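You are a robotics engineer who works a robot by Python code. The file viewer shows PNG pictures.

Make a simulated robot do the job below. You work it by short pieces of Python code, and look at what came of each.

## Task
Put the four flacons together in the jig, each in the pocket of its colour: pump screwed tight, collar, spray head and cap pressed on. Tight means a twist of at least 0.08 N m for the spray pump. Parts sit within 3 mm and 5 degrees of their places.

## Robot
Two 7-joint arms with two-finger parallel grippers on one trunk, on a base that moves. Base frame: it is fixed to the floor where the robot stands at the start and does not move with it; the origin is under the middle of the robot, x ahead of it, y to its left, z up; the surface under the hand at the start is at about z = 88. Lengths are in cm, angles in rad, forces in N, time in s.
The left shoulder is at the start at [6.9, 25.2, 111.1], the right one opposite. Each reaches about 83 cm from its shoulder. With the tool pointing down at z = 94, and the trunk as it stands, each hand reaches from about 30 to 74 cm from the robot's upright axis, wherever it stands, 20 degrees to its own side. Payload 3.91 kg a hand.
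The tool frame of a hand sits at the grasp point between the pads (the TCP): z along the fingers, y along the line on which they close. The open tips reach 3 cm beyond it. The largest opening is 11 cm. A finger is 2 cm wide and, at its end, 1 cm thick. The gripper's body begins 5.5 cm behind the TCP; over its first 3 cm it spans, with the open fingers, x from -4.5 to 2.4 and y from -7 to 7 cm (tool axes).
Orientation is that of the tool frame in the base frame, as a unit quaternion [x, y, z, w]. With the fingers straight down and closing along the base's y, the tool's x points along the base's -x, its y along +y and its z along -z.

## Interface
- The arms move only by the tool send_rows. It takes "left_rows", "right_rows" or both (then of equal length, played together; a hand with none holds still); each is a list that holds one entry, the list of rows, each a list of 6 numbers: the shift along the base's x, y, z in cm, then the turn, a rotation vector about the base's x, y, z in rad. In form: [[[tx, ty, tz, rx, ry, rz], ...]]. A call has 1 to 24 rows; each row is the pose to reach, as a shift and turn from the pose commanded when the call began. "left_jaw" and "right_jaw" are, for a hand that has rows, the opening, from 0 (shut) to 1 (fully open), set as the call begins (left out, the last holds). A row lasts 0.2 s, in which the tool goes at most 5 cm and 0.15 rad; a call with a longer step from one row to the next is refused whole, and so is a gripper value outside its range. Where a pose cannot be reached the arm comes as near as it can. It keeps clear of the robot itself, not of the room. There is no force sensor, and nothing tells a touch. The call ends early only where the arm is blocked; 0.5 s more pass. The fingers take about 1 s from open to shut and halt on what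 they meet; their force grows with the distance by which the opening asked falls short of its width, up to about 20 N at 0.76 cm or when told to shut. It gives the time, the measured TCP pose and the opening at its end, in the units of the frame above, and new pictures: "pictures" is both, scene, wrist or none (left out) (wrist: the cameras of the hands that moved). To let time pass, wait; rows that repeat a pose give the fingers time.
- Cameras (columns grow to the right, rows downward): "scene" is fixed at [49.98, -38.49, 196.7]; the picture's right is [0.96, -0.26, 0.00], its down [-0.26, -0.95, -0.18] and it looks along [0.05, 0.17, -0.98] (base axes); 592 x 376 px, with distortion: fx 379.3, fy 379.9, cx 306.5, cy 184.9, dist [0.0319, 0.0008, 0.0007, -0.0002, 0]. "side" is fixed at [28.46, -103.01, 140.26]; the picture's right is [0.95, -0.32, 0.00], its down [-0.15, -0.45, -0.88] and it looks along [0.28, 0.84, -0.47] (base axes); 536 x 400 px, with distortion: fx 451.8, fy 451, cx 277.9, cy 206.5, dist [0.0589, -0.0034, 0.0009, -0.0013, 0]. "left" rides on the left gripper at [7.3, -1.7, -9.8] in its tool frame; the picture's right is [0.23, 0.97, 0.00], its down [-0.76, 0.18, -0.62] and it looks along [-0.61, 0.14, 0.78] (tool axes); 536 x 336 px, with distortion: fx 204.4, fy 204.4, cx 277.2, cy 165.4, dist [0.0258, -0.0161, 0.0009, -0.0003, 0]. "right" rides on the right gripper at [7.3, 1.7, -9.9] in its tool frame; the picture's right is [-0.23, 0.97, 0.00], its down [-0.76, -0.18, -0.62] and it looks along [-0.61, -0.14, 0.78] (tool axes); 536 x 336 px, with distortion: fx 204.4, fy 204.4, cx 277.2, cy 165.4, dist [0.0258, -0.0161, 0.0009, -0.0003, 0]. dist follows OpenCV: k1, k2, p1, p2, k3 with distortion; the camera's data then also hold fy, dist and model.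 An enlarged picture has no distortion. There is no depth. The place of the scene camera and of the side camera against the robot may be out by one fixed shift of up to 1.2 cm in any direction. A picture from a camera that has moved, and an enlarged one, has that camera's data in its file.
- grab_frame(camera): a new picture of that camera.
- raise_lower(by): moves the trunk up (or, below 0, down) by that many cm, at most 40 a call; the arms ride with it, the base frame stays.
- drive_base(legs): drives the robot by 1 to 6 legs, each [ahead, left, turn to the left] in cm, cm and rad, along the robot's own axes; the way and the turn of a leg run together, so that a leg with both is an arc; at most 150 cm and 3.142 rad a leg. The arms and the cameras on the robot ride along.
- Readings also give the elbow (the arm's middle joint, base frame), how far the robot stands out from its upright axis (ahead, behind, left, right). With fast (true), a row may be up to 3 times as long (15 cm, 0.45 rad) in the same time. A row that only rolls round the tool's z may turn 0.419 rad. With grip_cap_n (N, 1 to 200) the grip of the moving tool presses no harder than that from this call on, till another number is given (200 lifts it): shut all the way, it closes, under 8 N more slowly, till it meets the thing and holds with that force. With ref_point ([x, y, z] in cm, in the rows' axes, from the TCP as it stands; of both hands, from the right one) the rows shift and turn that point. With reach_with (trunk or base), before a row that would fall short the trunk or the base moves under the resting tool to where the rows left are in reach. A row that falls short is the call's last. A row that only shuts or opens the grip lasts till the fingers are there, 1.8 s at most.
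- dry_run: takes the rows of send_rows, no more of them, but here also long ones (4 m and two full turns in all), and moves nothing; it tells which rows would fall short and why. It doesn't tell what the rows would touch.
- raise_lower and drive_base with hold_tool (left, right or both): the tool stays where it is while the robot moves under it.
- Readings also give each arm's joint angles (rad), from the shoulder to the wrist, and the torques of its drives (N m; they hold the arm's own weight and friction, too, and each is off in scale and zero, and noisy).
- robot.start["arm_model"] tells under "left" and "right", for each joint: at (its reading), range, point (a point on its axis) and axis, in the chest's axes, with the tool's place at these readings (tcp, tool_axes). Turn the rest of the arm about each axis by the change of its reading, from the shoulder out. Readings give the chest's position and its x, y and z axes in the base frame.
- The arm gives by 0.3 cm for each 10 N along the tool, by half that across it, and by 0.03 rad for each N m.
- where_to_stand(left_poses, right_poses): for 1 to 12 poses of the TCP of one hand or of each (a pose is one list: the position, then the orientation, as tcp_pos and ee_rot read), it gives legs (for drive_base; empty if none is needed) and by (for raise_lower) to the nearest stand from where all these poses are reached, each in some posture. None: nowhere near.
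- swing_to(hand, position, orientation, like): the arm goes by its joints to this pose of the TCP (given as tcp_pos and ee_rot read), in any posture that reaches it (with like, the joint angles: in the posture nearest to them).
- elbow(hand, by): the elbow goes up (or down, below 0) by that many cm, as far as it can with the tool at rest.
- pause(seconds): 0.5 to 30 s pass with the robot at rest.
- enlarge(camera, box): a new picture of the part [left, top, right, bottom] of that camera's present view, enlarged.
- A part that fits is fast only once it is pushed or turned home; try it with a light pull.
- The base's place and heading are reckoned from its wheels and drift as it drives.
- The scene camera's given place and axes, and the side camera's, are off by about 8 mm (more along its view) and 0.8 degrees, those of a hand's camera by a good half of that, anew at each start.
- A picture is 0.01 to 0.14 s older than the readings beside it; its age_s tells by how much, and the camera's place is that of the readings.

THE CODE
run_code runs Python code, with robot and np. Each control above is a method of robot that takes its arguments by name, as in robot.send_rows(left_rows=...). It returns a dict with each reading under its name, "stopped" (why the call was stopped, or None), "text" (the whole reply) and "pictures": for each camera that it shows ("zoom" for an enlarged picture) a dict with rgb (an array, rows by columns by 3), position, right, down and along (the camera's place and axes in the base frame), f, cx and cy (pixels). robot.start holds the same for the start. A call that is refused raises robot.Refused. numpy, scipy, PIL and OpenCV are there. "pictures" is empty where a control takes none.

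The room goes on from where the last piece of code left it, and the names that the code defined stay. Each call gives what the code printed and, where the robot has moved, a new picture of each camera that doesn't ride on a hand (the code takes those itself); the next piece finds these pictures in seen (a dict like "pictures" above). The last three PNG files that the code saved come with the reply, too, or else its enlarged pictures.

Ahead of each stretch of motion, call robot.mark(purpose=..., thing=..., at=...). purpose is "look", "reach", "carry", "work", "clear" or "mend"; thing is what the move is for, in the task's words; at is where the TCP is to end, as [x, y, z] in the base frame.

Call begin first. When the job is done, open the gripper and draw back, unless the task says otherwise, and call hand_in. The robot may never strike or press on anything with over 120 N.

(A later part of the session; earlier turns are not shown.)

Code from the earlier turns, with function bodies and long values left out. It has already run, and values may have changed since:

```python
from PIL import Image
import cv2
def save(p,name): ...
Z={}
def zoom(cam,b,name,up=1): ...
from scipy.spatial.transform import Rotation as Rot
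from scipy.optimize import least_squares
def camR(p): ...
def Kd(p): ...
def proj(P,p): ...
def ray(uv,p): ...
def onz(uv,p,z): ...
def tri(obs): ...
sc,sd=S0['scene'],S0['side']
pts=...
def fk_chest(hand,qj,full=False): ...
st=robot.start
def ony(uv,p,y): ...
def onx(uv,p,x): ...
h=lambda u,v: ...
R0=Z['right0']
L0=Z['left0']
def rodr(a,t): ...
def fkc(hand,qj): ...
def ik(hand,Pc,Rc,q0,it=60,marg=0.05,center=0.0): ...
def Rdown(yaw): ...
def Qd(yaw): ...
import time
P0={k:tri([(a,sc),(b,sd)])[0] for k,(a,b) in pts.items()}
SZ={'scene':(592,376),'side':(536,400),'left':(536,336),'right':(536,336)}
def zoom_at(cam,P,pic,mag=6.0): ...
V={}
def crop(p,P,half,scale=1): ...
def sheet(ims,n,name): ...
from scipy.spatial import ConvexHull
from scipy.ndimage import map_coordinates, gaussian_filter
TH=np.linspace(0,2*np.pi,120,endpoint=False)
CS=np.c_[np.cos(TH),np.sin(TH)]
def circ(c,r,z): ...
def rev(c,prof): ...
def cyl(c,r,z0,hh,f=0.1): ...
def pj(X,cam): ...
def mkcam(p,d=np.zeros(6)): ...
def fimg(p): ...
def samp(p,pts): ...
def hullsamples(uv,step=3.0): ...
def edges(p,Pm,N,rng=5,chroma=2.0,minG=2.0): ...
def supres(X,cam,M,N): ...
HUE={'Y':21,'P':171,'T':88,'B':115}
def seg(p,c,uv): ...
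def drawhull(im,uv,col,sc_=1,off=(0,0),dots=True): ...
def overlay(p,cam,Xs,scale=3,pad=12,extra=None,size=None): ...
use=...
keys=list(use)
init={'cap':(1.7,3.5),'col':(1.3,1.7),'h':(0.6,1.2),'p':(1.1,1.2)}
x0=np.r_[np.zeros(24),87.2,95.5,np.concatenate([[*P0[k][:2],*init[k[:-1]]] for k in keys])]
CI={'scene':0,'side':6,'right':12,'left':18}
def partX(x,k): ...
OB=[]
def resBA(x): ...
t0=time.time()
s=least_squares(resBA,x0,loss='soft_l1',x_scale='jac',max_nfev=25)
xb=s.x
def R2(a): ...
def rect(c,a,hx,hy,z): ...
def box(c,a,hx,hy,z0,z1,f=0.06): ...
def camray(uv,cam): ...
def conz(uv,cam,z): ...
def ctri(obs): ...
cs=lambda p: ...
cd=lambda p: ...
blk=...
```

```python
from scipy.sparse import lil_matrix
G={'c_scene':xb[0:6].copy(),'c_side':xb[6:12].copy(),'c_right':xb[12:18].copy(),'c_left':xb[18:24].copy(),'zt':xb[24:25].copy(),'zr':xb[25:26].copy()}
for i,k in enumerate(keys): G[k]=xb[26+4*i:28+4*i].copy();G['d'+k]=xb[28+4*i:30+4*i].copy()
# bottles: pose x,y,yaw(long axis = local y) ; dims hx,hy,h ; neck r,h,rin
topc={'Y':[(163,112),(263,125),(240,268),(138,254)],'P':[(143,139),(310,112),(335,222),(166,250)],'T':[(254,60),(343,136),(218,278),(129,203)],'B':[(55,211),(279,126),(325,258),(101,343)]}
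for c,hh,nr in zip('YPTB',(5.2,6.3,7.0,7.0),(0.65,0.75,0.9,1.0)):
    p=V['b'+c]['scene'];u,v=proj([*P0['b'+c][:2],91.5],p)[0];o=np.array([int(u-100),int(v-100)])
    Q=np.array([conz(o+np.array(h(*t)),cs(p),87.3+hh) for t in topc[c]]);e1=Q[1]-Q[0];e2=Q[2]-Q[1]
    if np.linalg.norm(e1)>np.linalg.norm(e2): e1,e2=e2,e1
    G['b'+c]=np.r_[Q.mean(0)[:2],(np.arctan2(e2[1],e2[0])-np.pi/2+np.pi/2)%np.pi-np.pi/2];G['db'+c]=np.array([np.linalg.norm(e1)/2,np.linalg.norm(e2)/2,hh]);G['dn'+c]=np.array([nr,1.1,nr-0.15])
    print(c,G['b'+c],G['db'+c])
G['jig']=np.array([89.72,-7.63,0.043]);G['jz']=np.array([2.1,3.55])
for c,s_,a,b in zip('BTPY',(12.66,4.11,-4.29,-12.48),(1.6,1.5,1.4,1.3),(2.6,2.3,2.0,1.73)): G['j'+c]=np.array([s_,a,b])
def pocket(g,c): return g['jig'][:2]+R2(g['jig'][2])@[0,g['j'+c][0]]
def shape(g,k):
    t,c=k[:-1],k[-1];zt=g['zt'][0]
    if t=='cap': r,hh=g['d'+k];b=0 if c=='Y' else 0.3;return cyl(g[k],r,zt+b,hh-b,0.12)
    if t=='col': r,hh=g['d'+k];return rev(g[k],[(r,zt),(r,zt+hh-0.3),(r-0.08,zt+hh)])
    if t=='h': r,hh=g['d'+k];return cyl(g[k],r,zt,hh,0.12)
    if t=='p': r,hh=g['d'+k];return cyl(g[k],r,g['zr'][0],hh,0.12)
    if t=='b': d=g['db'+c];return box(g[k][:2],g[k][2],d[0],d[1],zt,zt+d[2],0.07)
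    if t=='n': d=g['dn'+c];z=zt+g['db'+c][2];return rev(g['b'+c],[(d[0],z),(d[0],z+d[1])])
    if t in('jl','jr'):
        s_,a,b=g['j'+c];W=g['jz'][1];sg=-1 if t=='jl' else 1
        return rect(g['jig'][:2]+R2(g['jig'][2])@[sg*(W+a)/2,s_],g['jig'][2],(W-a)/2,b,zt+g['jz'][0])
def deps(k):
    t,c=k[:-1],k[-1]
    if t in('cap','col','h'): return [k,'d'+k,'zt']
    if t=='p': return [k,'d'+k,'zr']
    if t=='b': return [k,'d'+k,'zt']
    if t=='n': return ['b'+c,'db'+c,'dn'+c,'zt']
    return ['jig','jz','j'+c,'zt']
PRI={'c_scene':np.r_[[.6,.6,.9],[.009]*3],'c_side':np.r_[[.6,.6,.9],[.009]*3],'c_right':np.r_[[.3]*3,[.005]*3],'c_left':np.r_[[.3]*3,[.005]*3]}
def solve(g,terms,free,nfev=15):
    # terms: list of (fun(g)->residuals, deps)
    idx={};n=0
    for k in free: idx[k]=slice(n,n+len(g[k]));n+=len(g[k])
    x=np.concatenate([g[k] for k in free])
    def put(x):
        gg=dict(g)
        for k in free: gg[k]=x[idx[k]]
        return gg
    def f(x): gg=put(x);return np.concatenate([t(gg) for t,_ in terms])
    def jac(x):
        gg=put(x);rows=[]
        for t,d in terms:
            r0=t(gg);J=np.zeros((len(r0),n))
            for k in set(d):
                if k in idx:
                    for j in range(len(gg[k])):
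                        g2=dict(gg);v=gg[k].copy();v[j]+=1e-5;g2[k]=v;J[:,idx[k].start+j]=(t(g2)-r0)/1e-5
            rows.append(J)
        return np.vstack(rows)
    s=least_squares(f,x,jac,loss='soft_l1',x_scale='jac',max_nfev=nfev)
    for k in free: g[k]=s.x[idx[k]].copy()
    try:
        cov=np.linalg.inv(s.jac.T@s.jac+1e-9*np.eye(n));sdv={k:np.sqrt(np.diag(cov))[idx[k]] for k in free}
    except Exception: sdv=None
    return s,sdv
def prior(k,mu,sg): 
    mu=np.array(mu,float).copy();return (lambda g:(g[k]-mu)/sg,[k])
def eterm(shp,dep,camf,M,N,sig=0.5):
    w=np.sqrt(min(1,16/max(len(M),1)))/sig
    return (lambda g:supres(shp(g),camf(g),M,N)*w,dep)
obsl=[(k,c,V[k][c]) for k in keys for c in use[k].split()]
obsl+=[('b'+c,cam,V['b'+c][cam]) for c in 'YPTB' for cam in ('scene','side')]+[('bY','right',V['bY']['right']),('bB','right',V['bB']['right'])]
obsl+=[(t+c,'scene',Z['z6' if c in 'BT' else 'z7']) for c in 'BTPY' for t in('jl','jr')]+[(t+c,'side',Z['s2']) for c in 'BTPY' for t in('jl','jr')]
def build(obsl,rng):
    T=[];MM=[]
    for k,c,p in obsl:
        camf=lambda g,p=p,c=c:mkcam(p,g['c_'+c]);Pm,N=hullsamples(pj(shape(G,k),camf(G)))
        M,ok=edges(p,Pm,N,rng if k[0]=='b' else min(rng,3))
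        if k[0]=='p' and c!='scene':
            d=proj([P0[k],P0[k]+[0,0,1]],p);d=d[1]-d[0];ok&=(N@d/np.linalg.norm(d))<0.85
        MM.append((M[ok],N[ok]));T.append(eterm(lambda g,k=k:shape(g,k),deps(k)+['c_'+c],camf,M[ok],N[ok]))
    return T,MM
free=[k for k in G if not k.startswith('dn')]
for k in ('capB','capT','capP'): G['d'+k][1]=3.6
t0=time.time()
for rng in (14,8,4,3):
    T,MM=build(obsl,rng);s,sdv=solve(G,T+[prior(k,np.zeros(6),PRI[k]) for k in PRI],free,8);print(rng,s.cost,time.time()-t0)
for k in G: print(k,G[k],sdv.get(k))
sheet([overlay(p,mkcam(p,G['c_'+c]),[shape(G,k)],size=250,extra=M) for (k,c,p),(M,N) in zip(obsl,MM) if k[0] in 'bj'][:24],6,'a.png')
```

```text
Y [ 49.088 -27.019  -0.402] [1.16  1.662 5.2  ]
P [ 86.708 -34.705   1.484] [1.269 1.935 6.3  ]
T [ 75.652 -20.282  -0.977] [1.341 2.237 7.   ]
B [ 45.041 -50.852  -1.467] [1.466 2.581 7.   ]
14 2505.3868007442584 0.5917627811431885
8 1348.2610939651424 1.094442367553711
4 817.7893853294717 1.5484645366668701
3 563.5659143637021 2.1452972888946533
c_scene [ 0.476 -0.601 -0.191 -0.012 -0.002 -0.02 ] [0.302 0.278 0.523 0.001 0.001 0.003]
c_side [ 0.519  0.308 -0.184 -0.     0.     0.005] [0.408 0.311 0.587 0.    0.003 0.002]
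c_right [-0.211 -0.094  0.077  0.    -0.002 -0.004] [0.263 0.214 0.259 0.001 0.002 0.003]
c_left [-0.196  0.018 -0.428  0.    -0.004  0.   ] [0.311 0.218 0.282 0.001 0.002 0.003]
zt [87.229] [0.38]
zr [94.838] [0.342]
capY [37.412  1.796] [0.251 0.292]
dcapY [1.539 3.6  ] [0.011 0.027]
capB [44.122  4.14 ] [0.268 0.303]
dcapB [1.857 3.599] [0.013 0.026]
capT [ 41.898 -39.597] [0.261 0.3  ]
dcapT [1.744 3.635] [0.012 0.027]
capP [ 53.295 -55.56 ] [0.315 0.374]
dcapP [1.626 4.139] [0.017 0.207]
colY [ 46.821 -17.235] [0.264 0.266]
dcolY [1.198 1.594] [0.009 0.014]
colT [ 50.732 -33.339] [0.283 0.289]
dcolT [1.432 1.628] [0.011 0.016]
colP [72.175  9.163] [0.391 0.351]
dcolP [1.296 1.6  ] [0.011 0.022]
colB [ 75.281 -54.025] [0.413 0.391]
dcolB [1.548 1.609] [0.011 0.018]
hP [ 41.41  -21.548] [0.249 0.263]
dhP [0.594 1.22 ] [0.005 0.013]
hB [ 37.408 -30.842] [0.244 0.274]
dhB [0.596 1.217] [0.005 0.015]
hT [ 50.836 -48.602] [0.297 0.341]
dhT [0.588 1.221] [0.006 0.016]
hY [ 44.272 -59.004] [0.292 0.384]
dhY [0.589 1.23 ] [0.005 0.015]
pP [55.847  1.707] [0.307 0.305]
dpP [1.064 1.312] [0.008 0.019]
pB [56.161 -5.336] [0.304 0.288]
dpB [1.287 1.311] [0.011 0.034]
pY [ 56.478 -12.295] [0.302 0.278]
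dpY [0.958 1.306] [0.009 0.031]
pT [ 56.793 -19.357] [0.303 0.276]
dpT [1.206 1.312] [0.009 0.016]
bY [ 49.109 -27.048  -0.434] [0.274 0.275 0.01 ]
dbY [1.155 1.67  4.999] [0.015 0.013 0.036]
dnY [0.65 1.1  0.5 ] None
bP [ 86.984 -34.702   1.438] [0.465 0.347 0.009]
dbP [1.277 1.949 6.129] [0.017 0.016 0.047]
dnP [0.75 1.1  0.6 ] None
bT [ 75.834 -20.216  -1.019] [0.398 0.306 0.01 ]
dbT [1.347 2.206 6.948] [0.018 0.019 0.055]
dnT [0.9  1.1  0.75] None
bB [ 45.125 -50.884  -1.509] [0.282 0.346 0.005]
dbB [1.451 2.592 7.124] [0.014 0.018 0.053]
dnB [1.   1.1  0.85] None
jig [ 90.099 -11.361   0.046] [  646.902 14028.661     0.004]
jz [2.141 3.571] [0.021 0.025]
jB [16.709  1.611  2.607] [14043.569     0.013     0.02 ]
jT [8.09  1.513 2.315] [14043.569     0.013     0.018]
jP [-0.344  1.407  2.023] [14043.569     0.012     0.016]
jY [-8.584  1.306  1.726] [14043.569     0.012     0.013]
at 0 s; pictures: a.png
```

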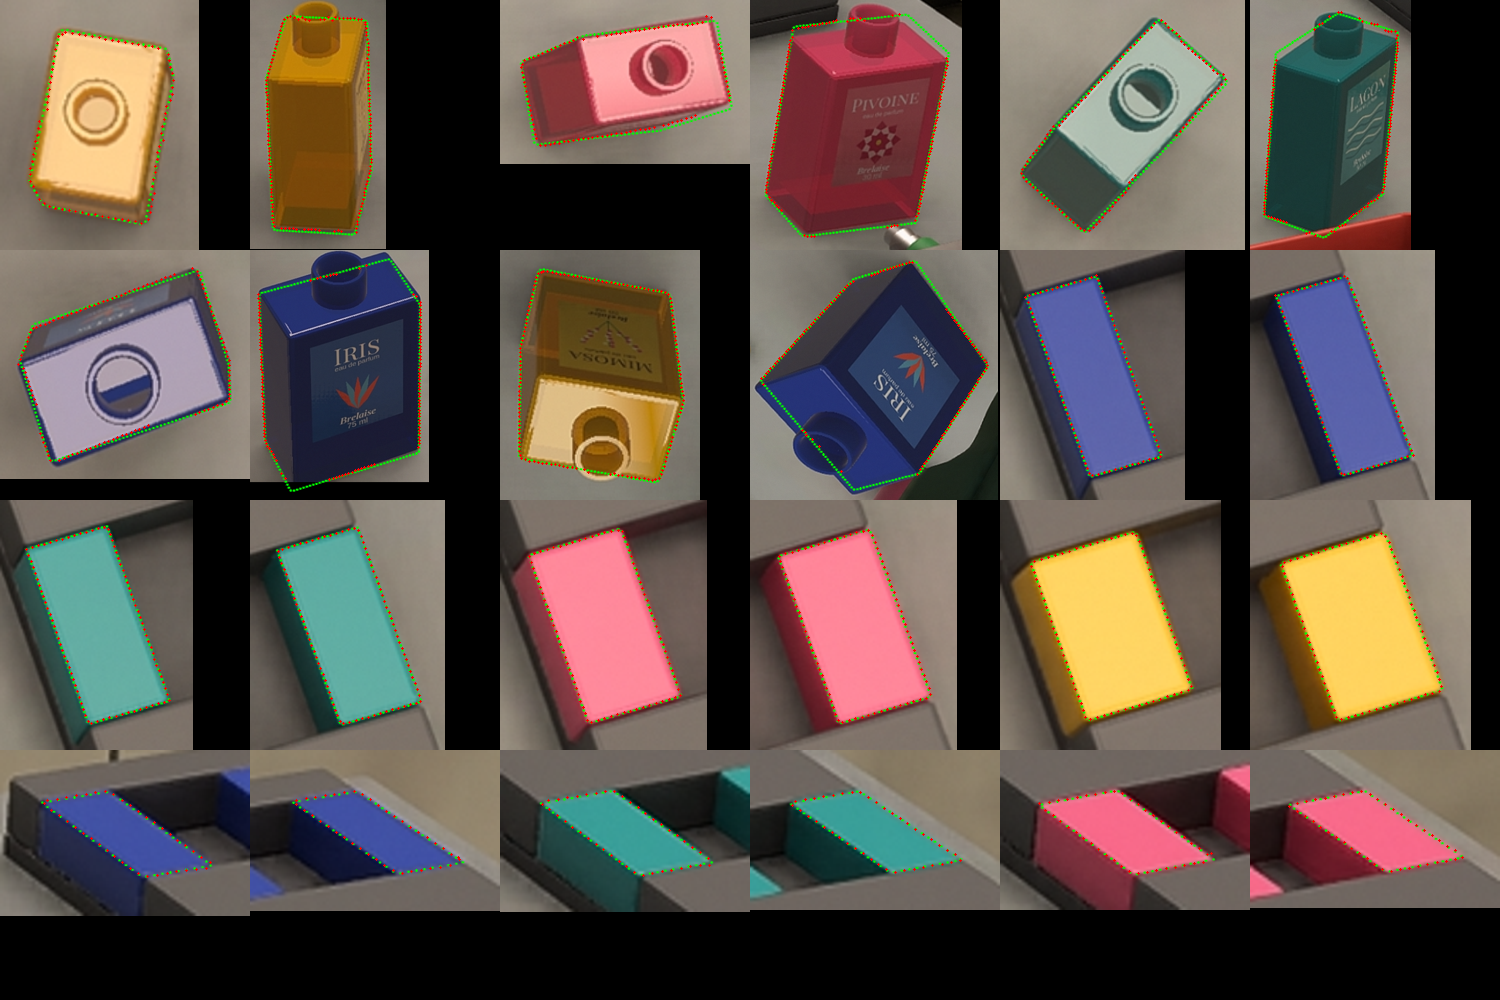

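```python
cs=lambda p:mkcam(p,G['c_scene']); cd=lambda p:mkcam(p,G['c_side'])
for c,hh in zip('PTB',(5.7,6.5,7.6)):
    p=V['b'+c]['scene'];u,v=proj([*P0['b'+c][:2],91.5],p)[0];o=np.array([int(u-100),int(v-100)])
    Q=np.array([conz(o+np.array(h(*t)),cs(p),G['zt'][0]+hh) for t in topc[c]]);e1=Q[1]-Q[0];e2=Q[2]-Q[1]
    if np.linalg.norm(e1)>np.linalg.norm(e2): e1,e2=e2,e1
    G['b'+c]=np.r_[Q.mean(0)[:2],(np.arctan2(e2[1],e2[0]))%np.pi-np.pi/2];G['db'+c]=np.array([np.linalg.norm(e1)/2,np.linalg.norm(e2)/2,hh])
s0=np.mean([G['j'+c][0] for c in 'BTPY']);G['jig'][:2]+=R2(G['jig'][2])@[0,s0]
for c in 'BTPY': G['j'+c][0]-=s0
gauge=(lambda g:np.array([sum(g['j'+c][0] for c in 'BTPY')])*10,['j'+c for c in 'BTPY'])
capPh=(lambda g:(g['dcapP'][1:]-3.6)*30,['dcapP'])
for rng in (8,5,3,3):
    T,MM=build(obsl,rng);s,sdv=solve(G,T+[gauge,capPh]+[prior(k,np.zeros(6),PRI[k]) for k in PRI],free,10);print(rng,s.cost)
for k in G:
    if k[0] in 'jz' or k[:2] in('db','c_') or k[0]=='b': print(k,G[k])
for c,r_ in zip('YPTB',(0.65,0.75,0.9,1.0)): G['dn'+c]=np.array([r_,1.1,r_-0.15])
ims=[]
for c in 'YPTB':
    p=V['b'+c]['side'];ims.append(overlay(p,cd(p),[shape(G,'b'+c),shape(G,'n'+c)],size=380))
for c in 'YPTB':
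    p=V['b'+c]['side'];z=G['zt'][0]+G['db'+c][2];ims.append(overlay(p,cd(p),[shape(G,'n'+c),circ(G['b'+c],G['dn'+c][2],z+1.1)],size=380))
for c in 'YPTB':
    p=V['b'+c]['scene'];z=G['zt'][0]+G['db'+c][2];ims.append(overlay(p,cs(p),[shape(G,'b'+c),circ(G['b'+c],G['dn'+c][0],z+1.1)],size=380))
sheet(ims,4,'a.png')
```

```text
8 834.5030590198076
5 655.0118438731602
3 478.1465607020661
3 455.3794279666229
c_scene [ 0.477 -0.604 -0.182 -0.012 -0.002 -0.02 ]
c_side [ 0.521  0.309 -0.191 -0.     0.     0.005]
c_right [-0.208 -0.096  0.095  0.    -0.002 -0.004]
c_left [-0.191  0.021 -0.429  0.    -0.004  0.   ]
zt [87.234]
zr [94.837]
bY [ 49.108 -27.041  -0.437]
dbY [1.149 1.663 4.983]
bP [ 87.046 -34.644   1.488]
dbP [1.277 1.967 5.793]
bT [ 75.881 -20.154  -0.981]
dbT [1.374 2.267 6.571]
bB [ 45.126 -50.892  -1.465]
dbB [1.449 2.584 7.417]
jig [89.926 -7.394  0.046]
jz [2.133 3.572]
jB [12.746  1.609  2.61 ]
jT [4.125 1.511 2.315]
jP [-4.309  1.405  2.023]
jY [-12.55    1.306   1.728]
at 0 s; pictures: a.png
```

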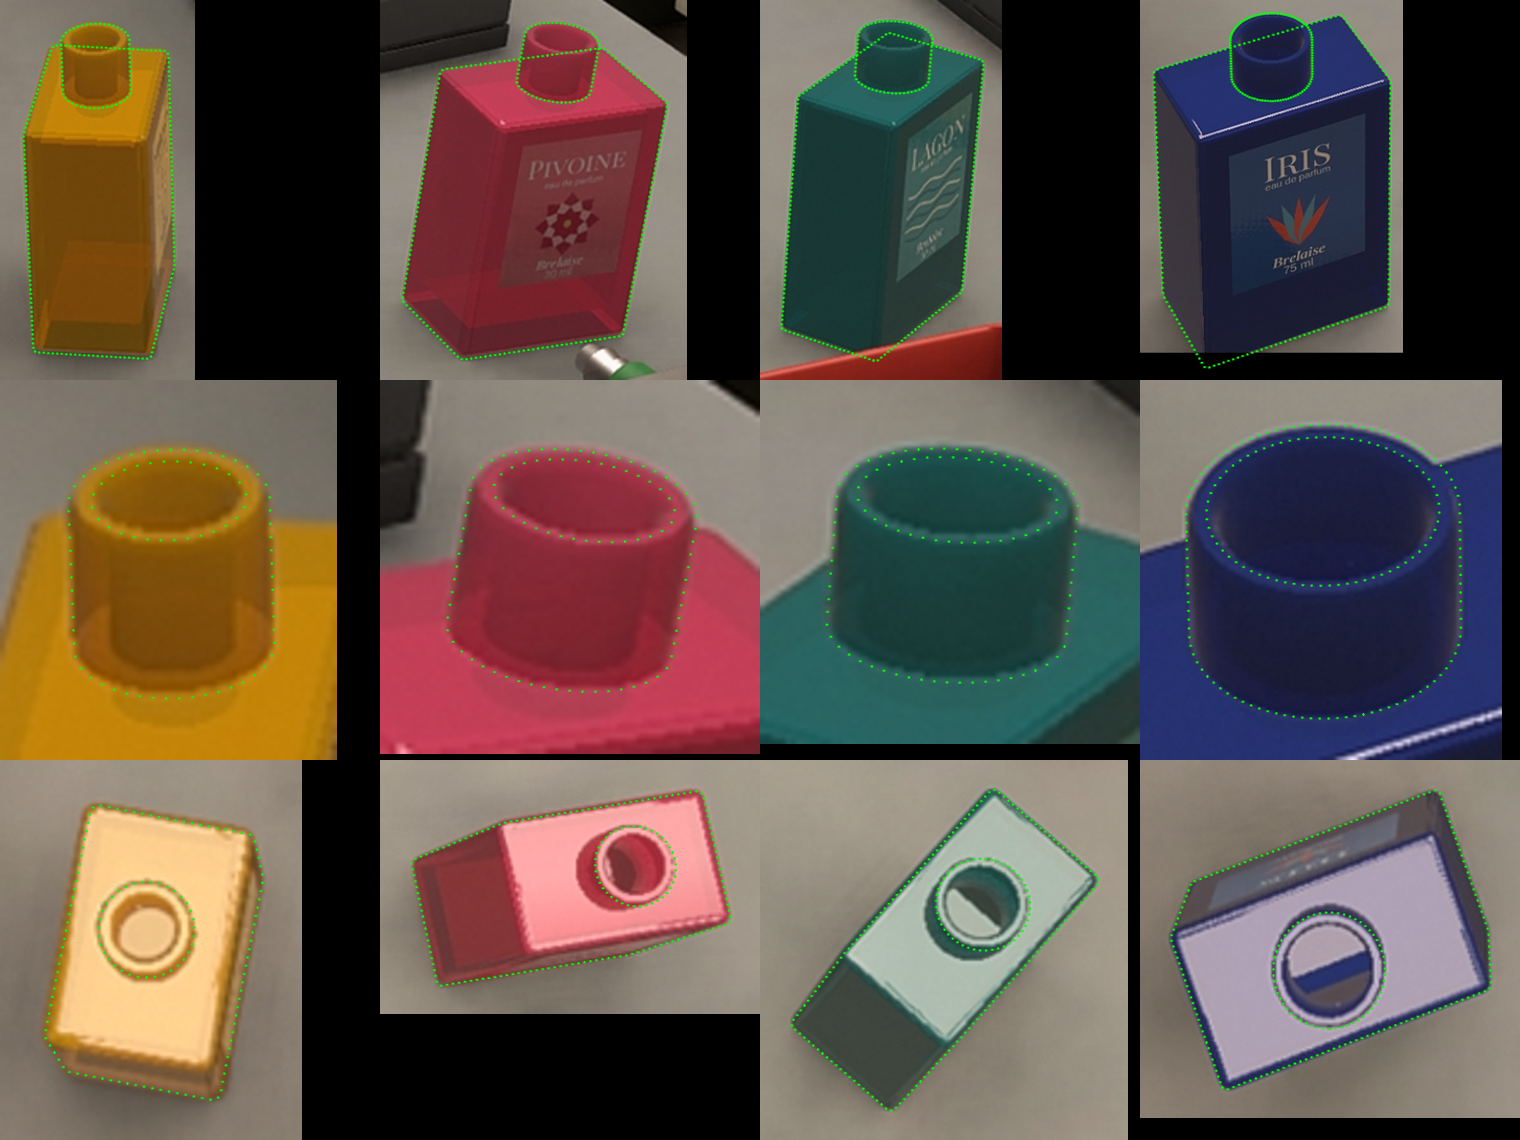

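```python
q0=np.array(st['left_joint angles'])
for e in (0.035,0.3,0.6,1.0,2.0,2.3,2.45,2.513):
    qq=q0.copy();qq[3]=e;P,R,pp,ax=fkc('left',qq);print(e,np.linalg.norm(pp[5]-pp[1]))
ZT=G['zt'][0]
tg={k:[*G[k][:2],ZT+3.2] for k in G if k[:3] in('cap','col') or k[0]=='h'}
tg.update({'b'+c:[*G['b'+c][:2],ZT+G['db'+c][2]+1] for c in 'YPTB'})
tg.update({'p'+c:[*G['p'+c][:2],98] for c in 'YPTB'});tg.update({'j'+c:[*pocket(G,c),100] for c in 'YPTB'})
def shoulder(b,sx=6.8,sz=111): return np.r_[np.array(b[:2])+R2(b[2])@[sx,25.2],sz]
for b in ([8,-8,-1.05],[7,-6,-1.15],[6,-4,-1.2],[7,-8,-0.9],[10,-14,-1.0]):
    for sx,sz in ((6.8,111),(3,122)):
        S=shoulder(b,sx,sz);print(b,S,' '.join(f"{k}:{np.linalg.norm(np.array(v)+[0,0,19]-S):.0f}" for k,v in tg.items()))
```

```text
0.035 64.09059154797801
0.3 64.17502228448537
0.6 62.91579209072193
1.0 59.05221391939404
2.0 39.687256854436086
2.3 31.707500595314166
2.45 27.44522661857894
2.513 25.609663939179224
[8, -8, -1.05] [ 33.243  -1.36  111.   ] capY:5 capB:12 capT:39 capP:58 colY:21 colT:36 colP:40 colB:67 hP:22 hB:30 hT:50 hY:59 bY:30 bP:63 bT:47 bB:51 pY:26 pP:24 pT:30 pB:24 jY:61 jP:58 jT:57 jB:57
[8, -8, -1.05] [ 31.352   1.937 122.   ] capY:14 capB:18 capT:45 capP:63 colY:28 colT:42 colP:43 colB:72 hP:28 hB:36 hT:56 hY:64 bY:35 bP:67 bT:50 bB:55 pY:29 pP:25 pT:34 pB:26 jY:63 jP:60 jT:59 jB:58
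[7, -6, -1.15] [ 32.779  -1.913 111.   ] capY:6 capB:13 capT:39 capP:57 colY:21 colT:36 colP:41 colB:67 hP:22 hB:29 hT:50 hY:58 bY:30 bP:63 bT:47 bB:51 pY:27 pP:24 pT:30 pB:24 jY:61 jP:59 jT:58 jB:58
[7, -6, -1.15] [ 31.227   1.556 122.   ] capY:14 capB:18 capT:44 capP:63 colY:27 colT:42 colP:44 colB:72 hP:28 hB:35 hT:55 hY:63 bY:35 bP:67 bT:50 bB:55 pY:29 pP:25 pT:33 pB:26 jY:63 jP:60 jT:59 jB:58
[6, -4, -1.2] [ 31.951  -1.206 111.   ] capY:6 capB:13 capT:40 capP:58 colY:22 colT:37 colP:42 colB:68 hP:22 hB:30 hT:51 hY:59 bY:31 bP:64 bT:48 bB:52 pY:28 pP:25 pT:31 pB:25 jY:62 jP:60 jT:58 jB:58
[6, -4, -1.2] [ 30.574   2.335 122.   ] capY:14 capB:19 capT:45 capP:63 colY:28 colT:43 colP:44 colB:73 hP:29 hB:36 hT:56 hY:64 bY:36 bP:68 bT:51 bB:56 pY:30 pP:26 pT:34 pB:27 jY:64 jP:61 jT:60 jB:59
[7, -8, -0.9] [ 30.967   2.338 111.   ] capY:7 capB:13 capT:43 capP:62 colY:25 colT:41 colP:42 colB:72 hP:26 hB:34 hT:55 hY:63 bY:35 bP:67 bT:50 bB:55 pY:30 pP:26 pT:34 pB:27 jY:64 jP:61 jT:60 jB:59
[7, -8, -0.9] [ 28.605   5.315 122.   ] capY:16 capB:20 capT:48 capP:67 colY:32 colT:46 colP:46 colB:77 hP:32 hB:39 hT:60 hY:67 bY:40 bP:71 bT:54 bB:59 pY:33 pP:28 pT:38 pB:30 jY:67 jP:64 jT:62 jB:61
[10, -14, -1.0] [ 34.879  -6.106 111.   ] capY:8 capB:14 capT:34 capP:53 colY:16 colT:32 colP:40 colB:63 hP:17 hB:25 hT:45 hY:54 bY:25 bP:59 bT:43 bB:46 pY:23 pP:23 pT:26 pB:22 jY:58 jP:56 jT:56 jB:56
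[10, -14, -1.0] [ 32.826  -2.909 122.   ] capY:14 capB:18 capT:40 capP:58 colY:24 colT:37 colP:43 colB:68 hP:24 hB:31 hT:51 hY:59 bY:31 bP:63 bT:47 bB:50 pY:26 pP:24 pT:29 pB:24 jY:60 jP:58 jT:57 jB:57
at 0 s; pictures: none, as the robot has not moved
```

```python
FA=zoom('left',[135,90,235,180],'fa',2)
FB=zoom('left',[320,125,420,220],'fb',2)
FS=zoom('side',[140,90,210,170],'fs',2)
FC=zoom('scene',[165,45,235,105],'fc',2)
S_start=dict(st)
```

```text
at 0 s; pictures: fb.png, fs.png, fc.png
```

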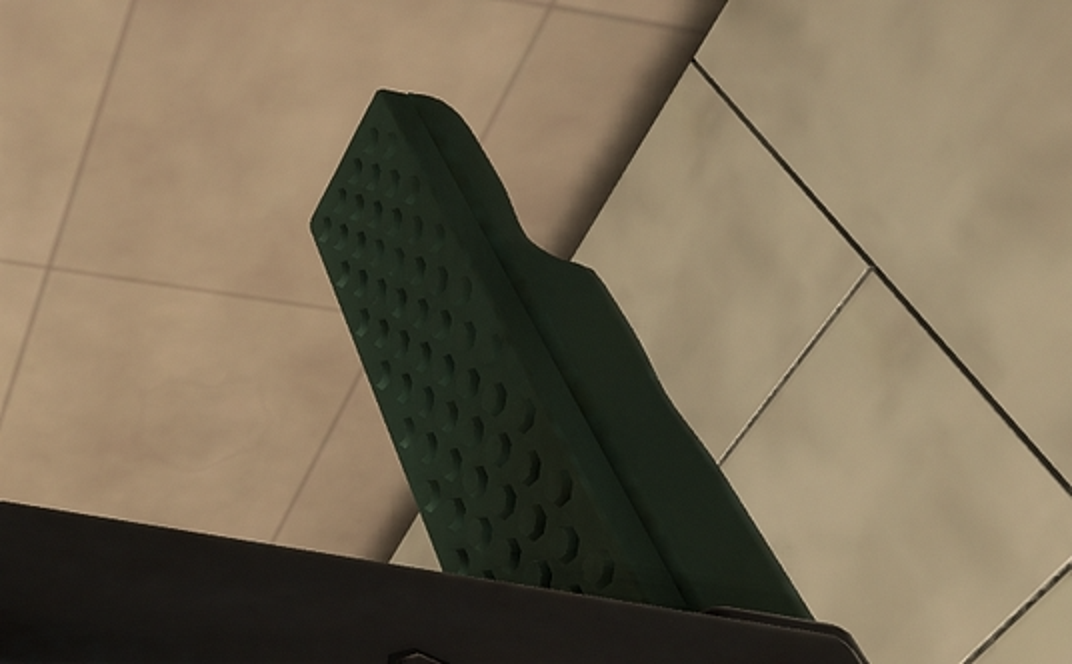

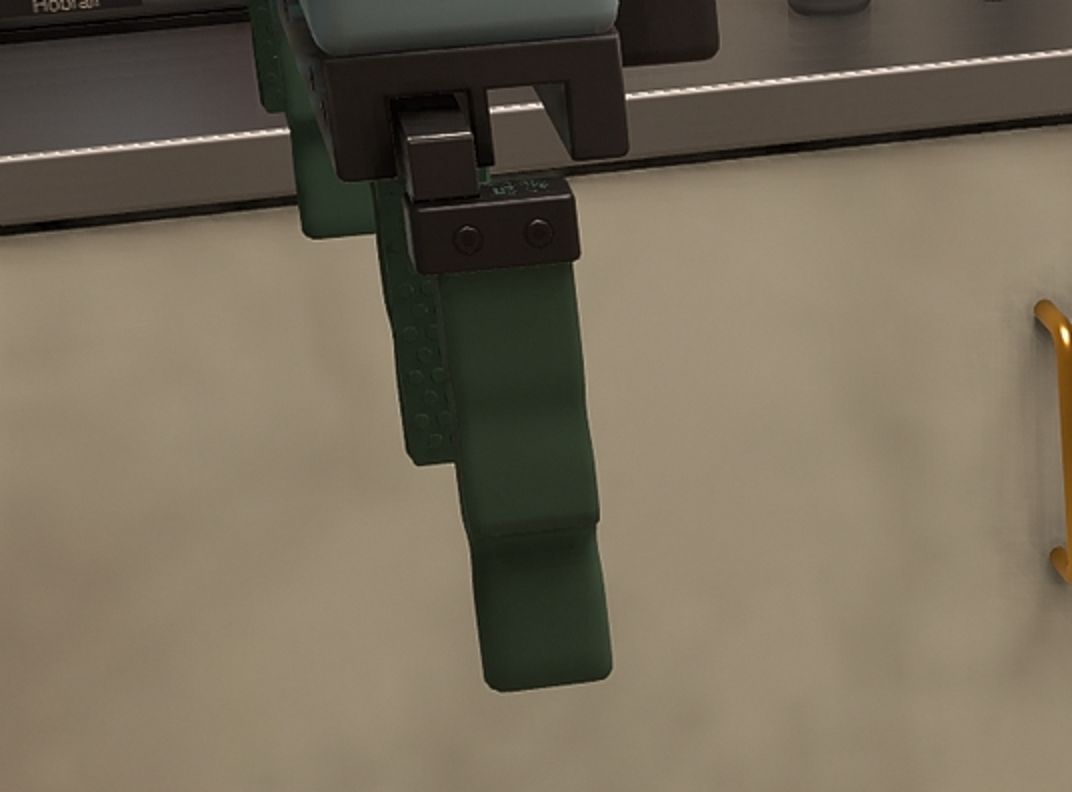

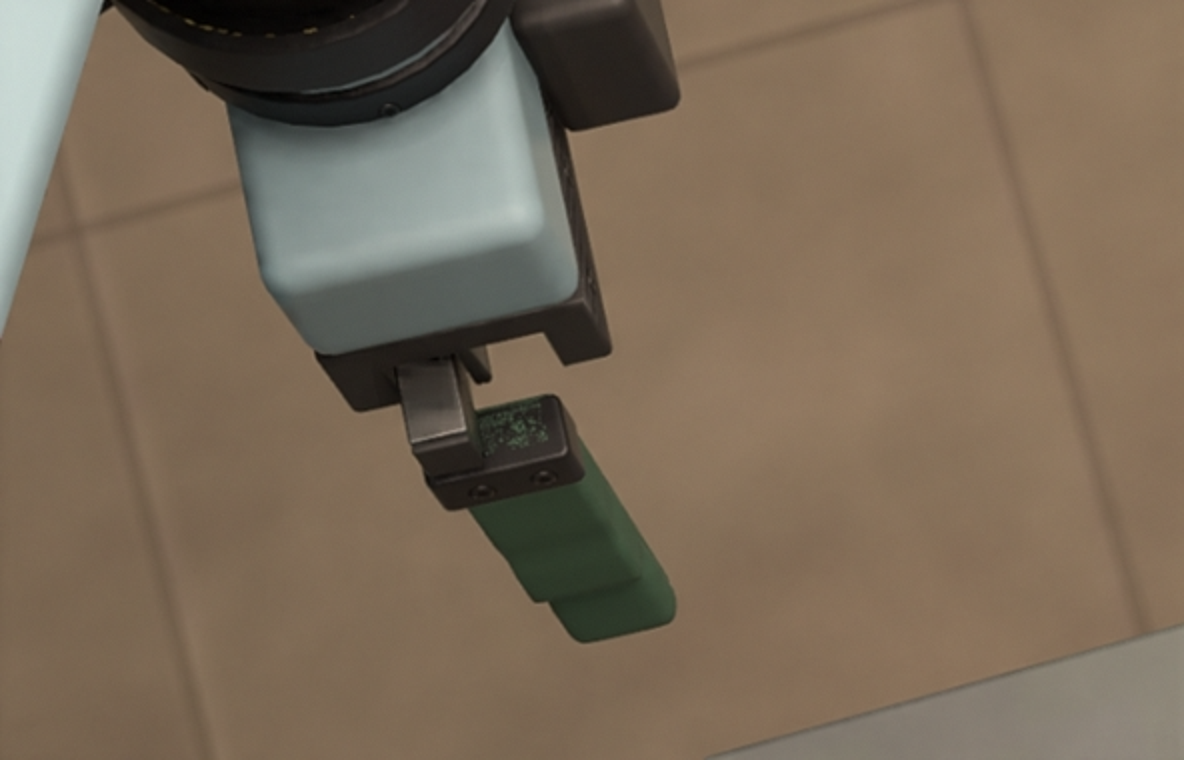

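View /workdir/runs/start0/fa.png

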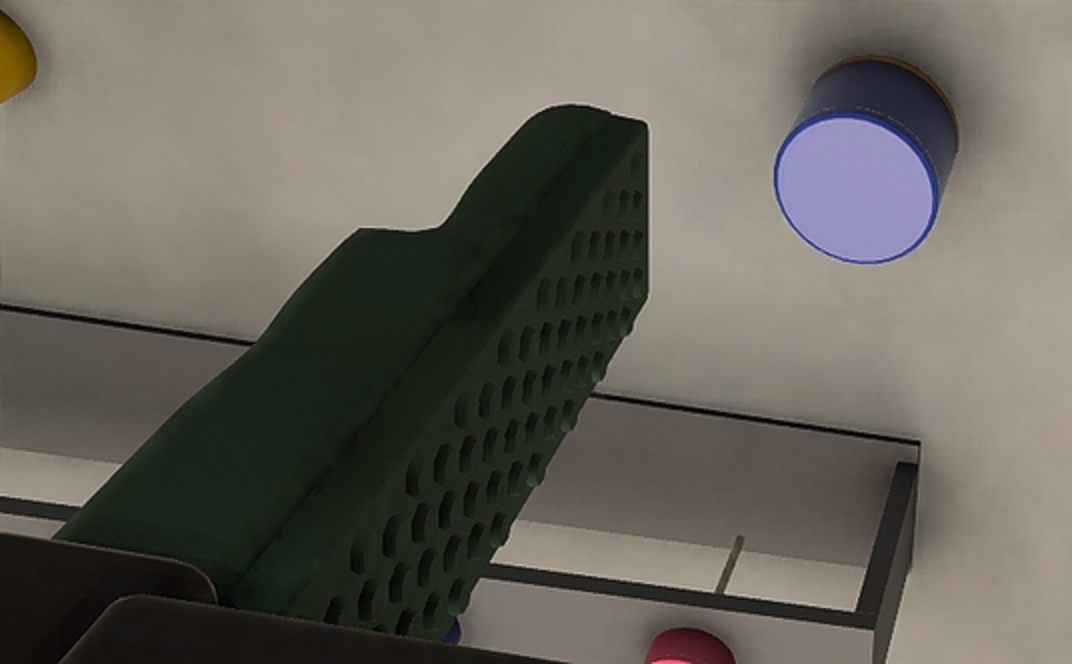

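```python
CT_o=np.array([7.3,-1.7,-9.8]);CT_R=camR(dict(right=[0.2269,0.9739,0],down=[-0.7615,0.1774,-0.6234],along=[-0.6072,0.1415,0.7819]))
def toolcam(p,d):
    return dict(o=CT_o+CT_R.T@d[:3],R=Rot.from_rotvec(d[3:]).as_matrix().T@CT_R,f=p['f'],c=np.array([p['cx'],p['cy']]))
g={'c':np.zeros(6),'w':np.array([1.0,0.0])}
def rf(g):
    w,e=g['w'];y=5.5+e
    a=pj(np.array([[w,-y,3],[-w,-y,3]]),toolcam(FA,g['c']))-np.array([h(647,121),h(647,297)])
    b=pj(np.array([[w,y,3],[-w,y,3]]),toolcam(FB,g['c']))-np.array([h(379,89),h(309,226)])
    return np.r_[a.ravel(),b.ravel()]/1.0
s,sv=solve(g,[(rf,['c','w']),prior('c',np.zeros(6),PRI['c_left']),prior('w',[1,0],[.1,.06])],['c','w'],50);print(g,sv,rf(g))
HC=g['c'].copy()
robot.mark(purpose='reach',thing='teal flacon',at=[75.9,-20.2,103])
r=robot.raise_lower(by=12);print(r['text'])
```

```text
{'c': array([ 0.172,  0.243, -0.792, -0.   ,  0.001, -0.001]), 'w': array([ 0.952, -0.039])} {'c': array([0.085, 0.083, 0.218, 0.005, 0.005, 0.002]), 'w': array([0.018, 0.076])} [-0.014 -0.031 -0.075  0.121  0.196  0.075 -0.062 -0.133]
time: 2.0
left_tcp_pos: [35.2, 10.57, 124.94]
left_ee_rot: [0.0, 1.0, 0.0, -0.001]
left_finger_gap: 11.0
left_joint angles: [1.962, 0.49, -1.152, 1.937, 1.932, -1.97, 1.555]
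left_joint torques: [11.32, -0.52, 8.79, 0.28, -0.01, -0.15, 0.13]
left_elbow: [31.96, 38.12, 131.12]
right_tcp_pos: [35.37, -25.01, 127.22]
right_ee_rot: [0.001, 1.0, 0.001, -0.004]
right_finger_gap: 10.98
right_joint angles: [-0.145, 2.398, 0.742, 1.988, -0.778, 1.454, -2.316]
right_joint torques: [11.58, 5.14, 5.68, -4.51, 0.15, 0.18, 0.05]
right_elbow: [12.84, -46.16, 147.92]
trunk travel left (down, up): [-49.5, 1.9]
robot x, y, heading: [-0.05, 0.07, 0.002]
stands out: [41.1, 28.0, 45.6, 54.2]
chest position: [0.13, -0.05, 124.63]
chest axes: [[0.9785, 0.0001, -0.2064], [0.0, 1.0, 0.0001], [0.2064, -0.0001, 0.9785]]
at 2 s; pictures: scene, side
```

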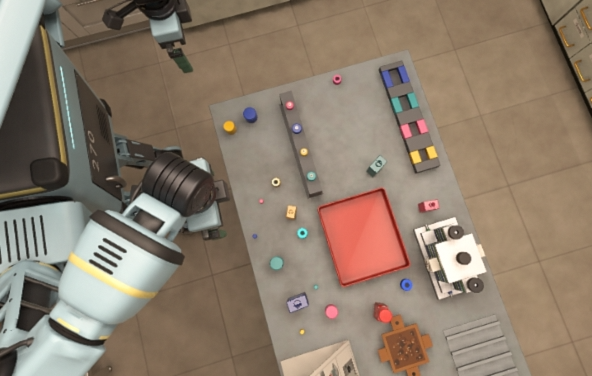

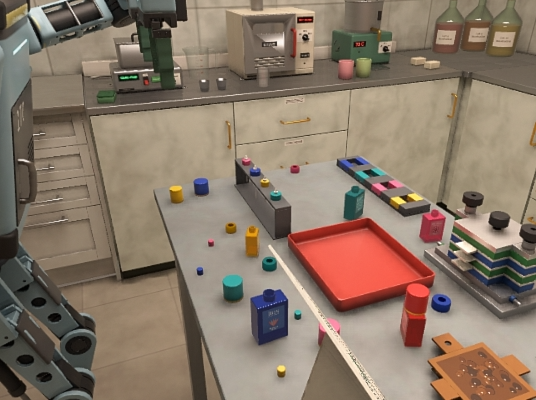

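```python
cur=r;LOG=[r]
def frame(cam): return robot.grab_frame(camera=cam)['pictures'][cam]
L1=frame('left');print({k:v for k,v in L1.items() if k!='rgb'})
def tool_from_cam(p):
    R=camR(p).T@CT_R; return np.array(p['position'])-R@CT_o,R
for p,rd in ((L0,S_start),(L1,cur)):
    P,R=tool_from_cam(p);print(P,Rot.from_matrix(R).as_quat(),rd['left_tcp_pos'],rd['left_ee_rot'])
V1={k:zoom_at('left',shape(G,k).mean(0),L1) for k in ('capY','capB','colY','hP','hB','colT','capT','bY','bB')}
Image.fromarray(L1['rgb']).resize((1072,672)).save('a.png')
def yaw_of(qt):
    R=Rot.from_quat(qt).as_matrix();return np.arctan2(-R[1,0],-R[0,0])
def dry_at(b,P,yaw):
    # test a world pose for stand b with the robot as it stands now (at origin)
    Pr=np.r_[R2(-b[2])@(np.array(P[:2])-b[:2]),P[2]]
    d=Pr-cur['left_tcp_pos'];return robot.dry_run(left_rows=[[[*map(float,d),0,0,float(yaw-b[2])]]])['text']
b=np.array([9.5,-14,-1.15])
for k in ('bT','bP','bB','bY','jY','jB','hY','hB','colP','capT'):
    print(k,dry_at(b,tg[k],-1.15)[:260])
```

```text
{'position': array([ 27.89,   8.93, 134.83]), 'right': array([-0.226,  0.974,  0.003]), 'down': array([0.764, 0.176, 0.621]), 'along': array([ 0.604,  0.142, -0.784]), 'f': 204.4, 'cx': 277.2, 'cy': 165.4, 'fy': 204.4, 'dist': array([ 0.026, -0.016,  0.001, -0.   ,  0.   ]), 'model': 'radial', 'age_s': 0.029}
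[ 34.995  10.767 113.15 ] [-0.     1.     0.    -0.001] [35.05, 10.61, 113.13] [0.0, 1.0, 0.0, 0.0]
[ 35.149  10.643 125.002] [ 0.     1.     0.001 -0.002] [35.2, 10.57, 124.94] [0.0, 1.0, 0.0, -0.001]
bT every row is in reach
bP every row is in reach
bB every row is in reach
bY every row is in reach
jY every row is in reach
jB every row is in reach
hY every row is in reach
hB every row is in reach
colP left hand would fall short: row 1 (row 1: joint 4 at its end (1 is at the shoulder); short by 50.2 cm and 0.0 rad; another posture of the arm reaches the last pose; with reach_with the robot looks for a place from which the rows are in reach)
capT every row is in reach
at 2 s; pictures: scene, side, a.png
```

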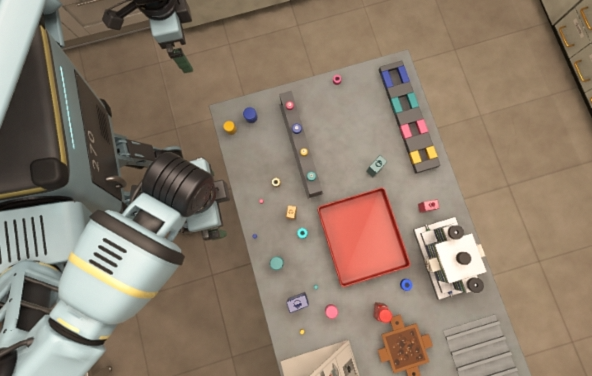

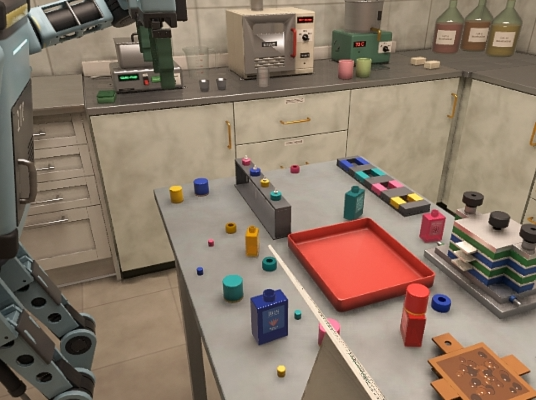

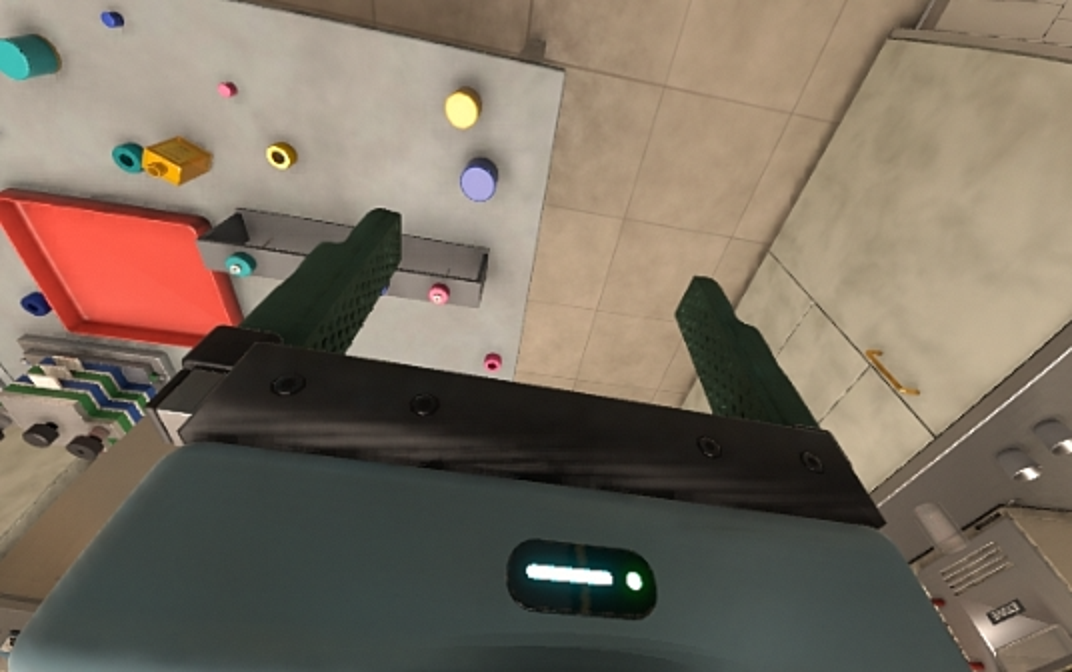

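```python
print('press knobs',[ctri([(a,mkcam(sc,G['c_scene'])),(b_,mkcam(sd,G['c_side']))]) for a,b_ in (((456,232),(473,195)),((463,258),(499,214)),((475,285),(529,229)))])
print('red',ctri([((384,315),mkcam(sc,G['c_scene'])),((417,290),mkcam(sd,G['c_side']))]))
print('tray',[conz(u,mkcam(sc,G['c_scene']),90.2) for u in ((318,207),(384,188),(411,266),(342,287))])
print('rack',[conz(h(*u),cs(Z['z0']) if 'z0' in Z else mkcam(sc,G['c_scene']),94.84) for u in ((2*280,2*94),(2*291,2*91),(2*321,2*192),(2*309,2*195))])
robot.mark(purpose='reach',thing='teal flacon',at=[75.9,-20.2,103])
r=robot.drive_base(legs=[[9.5,-14,0],[0,0,-1.2]]);cur=r;LOG.append(r);print(r['text'])
```

```text
press knobs [(array([ 88.11 , -43.029, 101.643]), [0.089, 0.089]), (array([ 88.185, -49.688, 100.99 ]), [0.203, 0.203]), (array([ 88.514, -56.314, 101.634]), [0.089, 0.089])]
red (array([ 65.933, -58.794,  96.749]), [0.115, 0.115])
tray [array([ 56.792, -27.395,  90.2  ]), array([ 76.409, -26.685,  90.2  ]), array([ 77.623, -49.44 ,  90.2  ]), array([ 57.719, -50.248,  90.2  ])]
rack [array([53.973,  6.174, 94.84 ]), array([57.226,  6.296, 94.84 ]), array([ 58.282, -23.998,  94.84 ]), array([ 54.91 , -24.007,  94.84 ])]
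time: 6.7
left_tcp_pos: [31.62, -43.06, 125.15]
left_ee_rot: [0.572, 0.82, 0.001, 0.001]
left_finger_gap: 11.0
left_joint angles: [1.963, 0.49, -1.152, 1.939, 1.932, -1.97, 1.559]
left_joint torques: [11.44, 0.41, 9.35, -0.06, -0.03, -0.05, 0.06]
left_elbow: [56.58, -30.62, 131.21]
right_tcp_pos: [-1.75, -55.77, 127.35]
right_ee_rot: [0.572, 0.82, 0.0, -0.001]
right_finger_gap: 10.98
right_joint angles: [-0.14, 2.396, 0.742, 1.991, -0.78, 1.452, -2.314]
right_joint torques: [11.27, 5.99, 5.51, -4.71, 0.01, 0.13, 0.03]
right_elbow: [-29.17, -42.09, 147.8]
trunk travel left (down, up): [-49.5, 1.9]
robot x, y, heading: [9.66, -13.54, -1.214]
stands out: [40.9, 28.0, 45.5, 54.2]
chest position: [9.54, -13.92, 124.7]
chest axes: [[0.3399, -0.9179, -0.2048], [0.9378, 0.3472, 0.0002], [0.0709, -0.1921, 0.9788]]
at 7 s; pictures: scene, side
```

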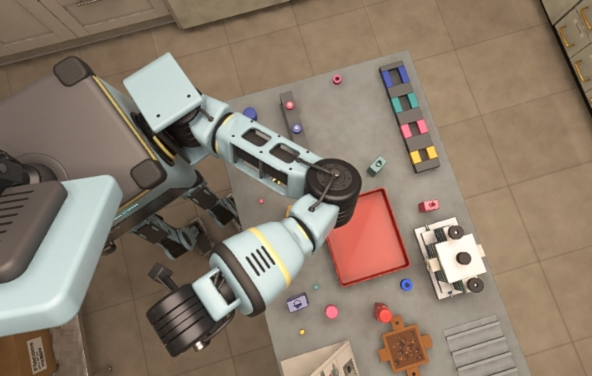

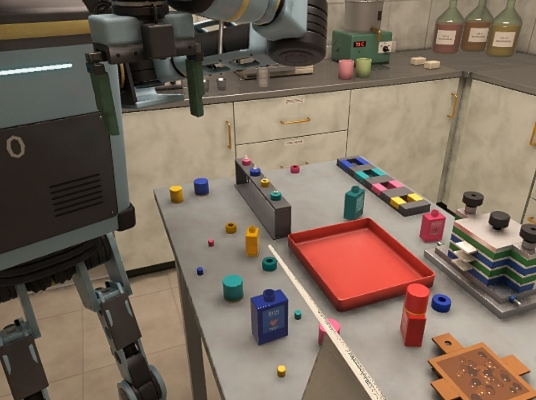

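```python
def Rz(a): return Rot.from_euler('z',a).as_matrix()
PIV=np.array([60.,-15,0]);STAND=1;G['w0']=np.zeros(3);G['w1']=np.zeros(3)
def hcam(p,g,vw,stand):
    c=mkcam(p,g['c_left']+g[vw]);w=g['w%d'%stand];Rw=Rz(w[2])
    c['o']=Rw@(c['o']-PIV)+PIV+[w[0],w[1],0];c['R']=c['R']@Rw.T;return c
def true_tool(p,g,vw,stand):
    c=hcam(p,g,vw,stand);tc=toolcam(p,g['c_left']);R=c['R'].T@tc['R'];return c['o']-R@tc['o'],R
def w2o(P,stand=None):
    w=G['w%d'%(STAND if stand is None else stand)];return Rz(-w[2])@(np.array(P,float)-PIV-[w[0],w[1],0])+PIV
def o2w(P,stand=None):
    w=G['w%d'%(STAND if stand is None else stand)];return Rz(w[2])@(np.array(P,float)-PIV)+PIV+[w[0],w[1],0]
def zoom_uv(cam,uv,mag=6.0):
    W,H=SZ[cam];u,v=uv;w=W/mag/2;hh=H/mag/2
    u=min(max(u,w),W-w);v=min(max(v,hh),H-hh)
    return robot.enlarge(camera=cam,box=[float(u-w),float(v-hh),float(u+w),float(v+hh)])['pictures']['zoom']
def zoom_X(camname,X,cam,pad=1.25,maxmag=6.0):
    uv=pj(X,cam);lo,hi=uv.min(0),uv.max(0);W,H=SZ[camname]
    mag=min(maxmag,W/((hi[0]-lo[0])*pad+14),H/((hi[1]-lo[1])*pad+14));return zoom_uv(camname,(lo+hi)/2,max(mag,1.2))
G['pad']=np.array([0.95,0.0])
padterm=(lambda g:rf({'c':g['c_left'],'w':g['pad']}),['c_left','pad'])
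G['v0']=np.zeros(6);G['v1']=np.zeros(6);G['v2']=np.zeros(6)
L2=frame('left');c2=hcam(L2,G,'v2',1)
im=cv2.resize(L2['rgb'],None,fx=2,fy=2,interpolation=cv2.INTER_CUBIC).copy()
allk=keys+['b'+c for c in 'YPTB']
for k in allk:
    X=shape(G,k)
    if ((X-c2['o'])@c2['R'][2]).min()>3:
        uv=pj(X,c2)
        if abs(uv).max()<700: drawhull(im,uv,(0,255,0),2)
Image.fromarray(im).save('a.png')
```

```text
at 7 s; pictures: a.png
```

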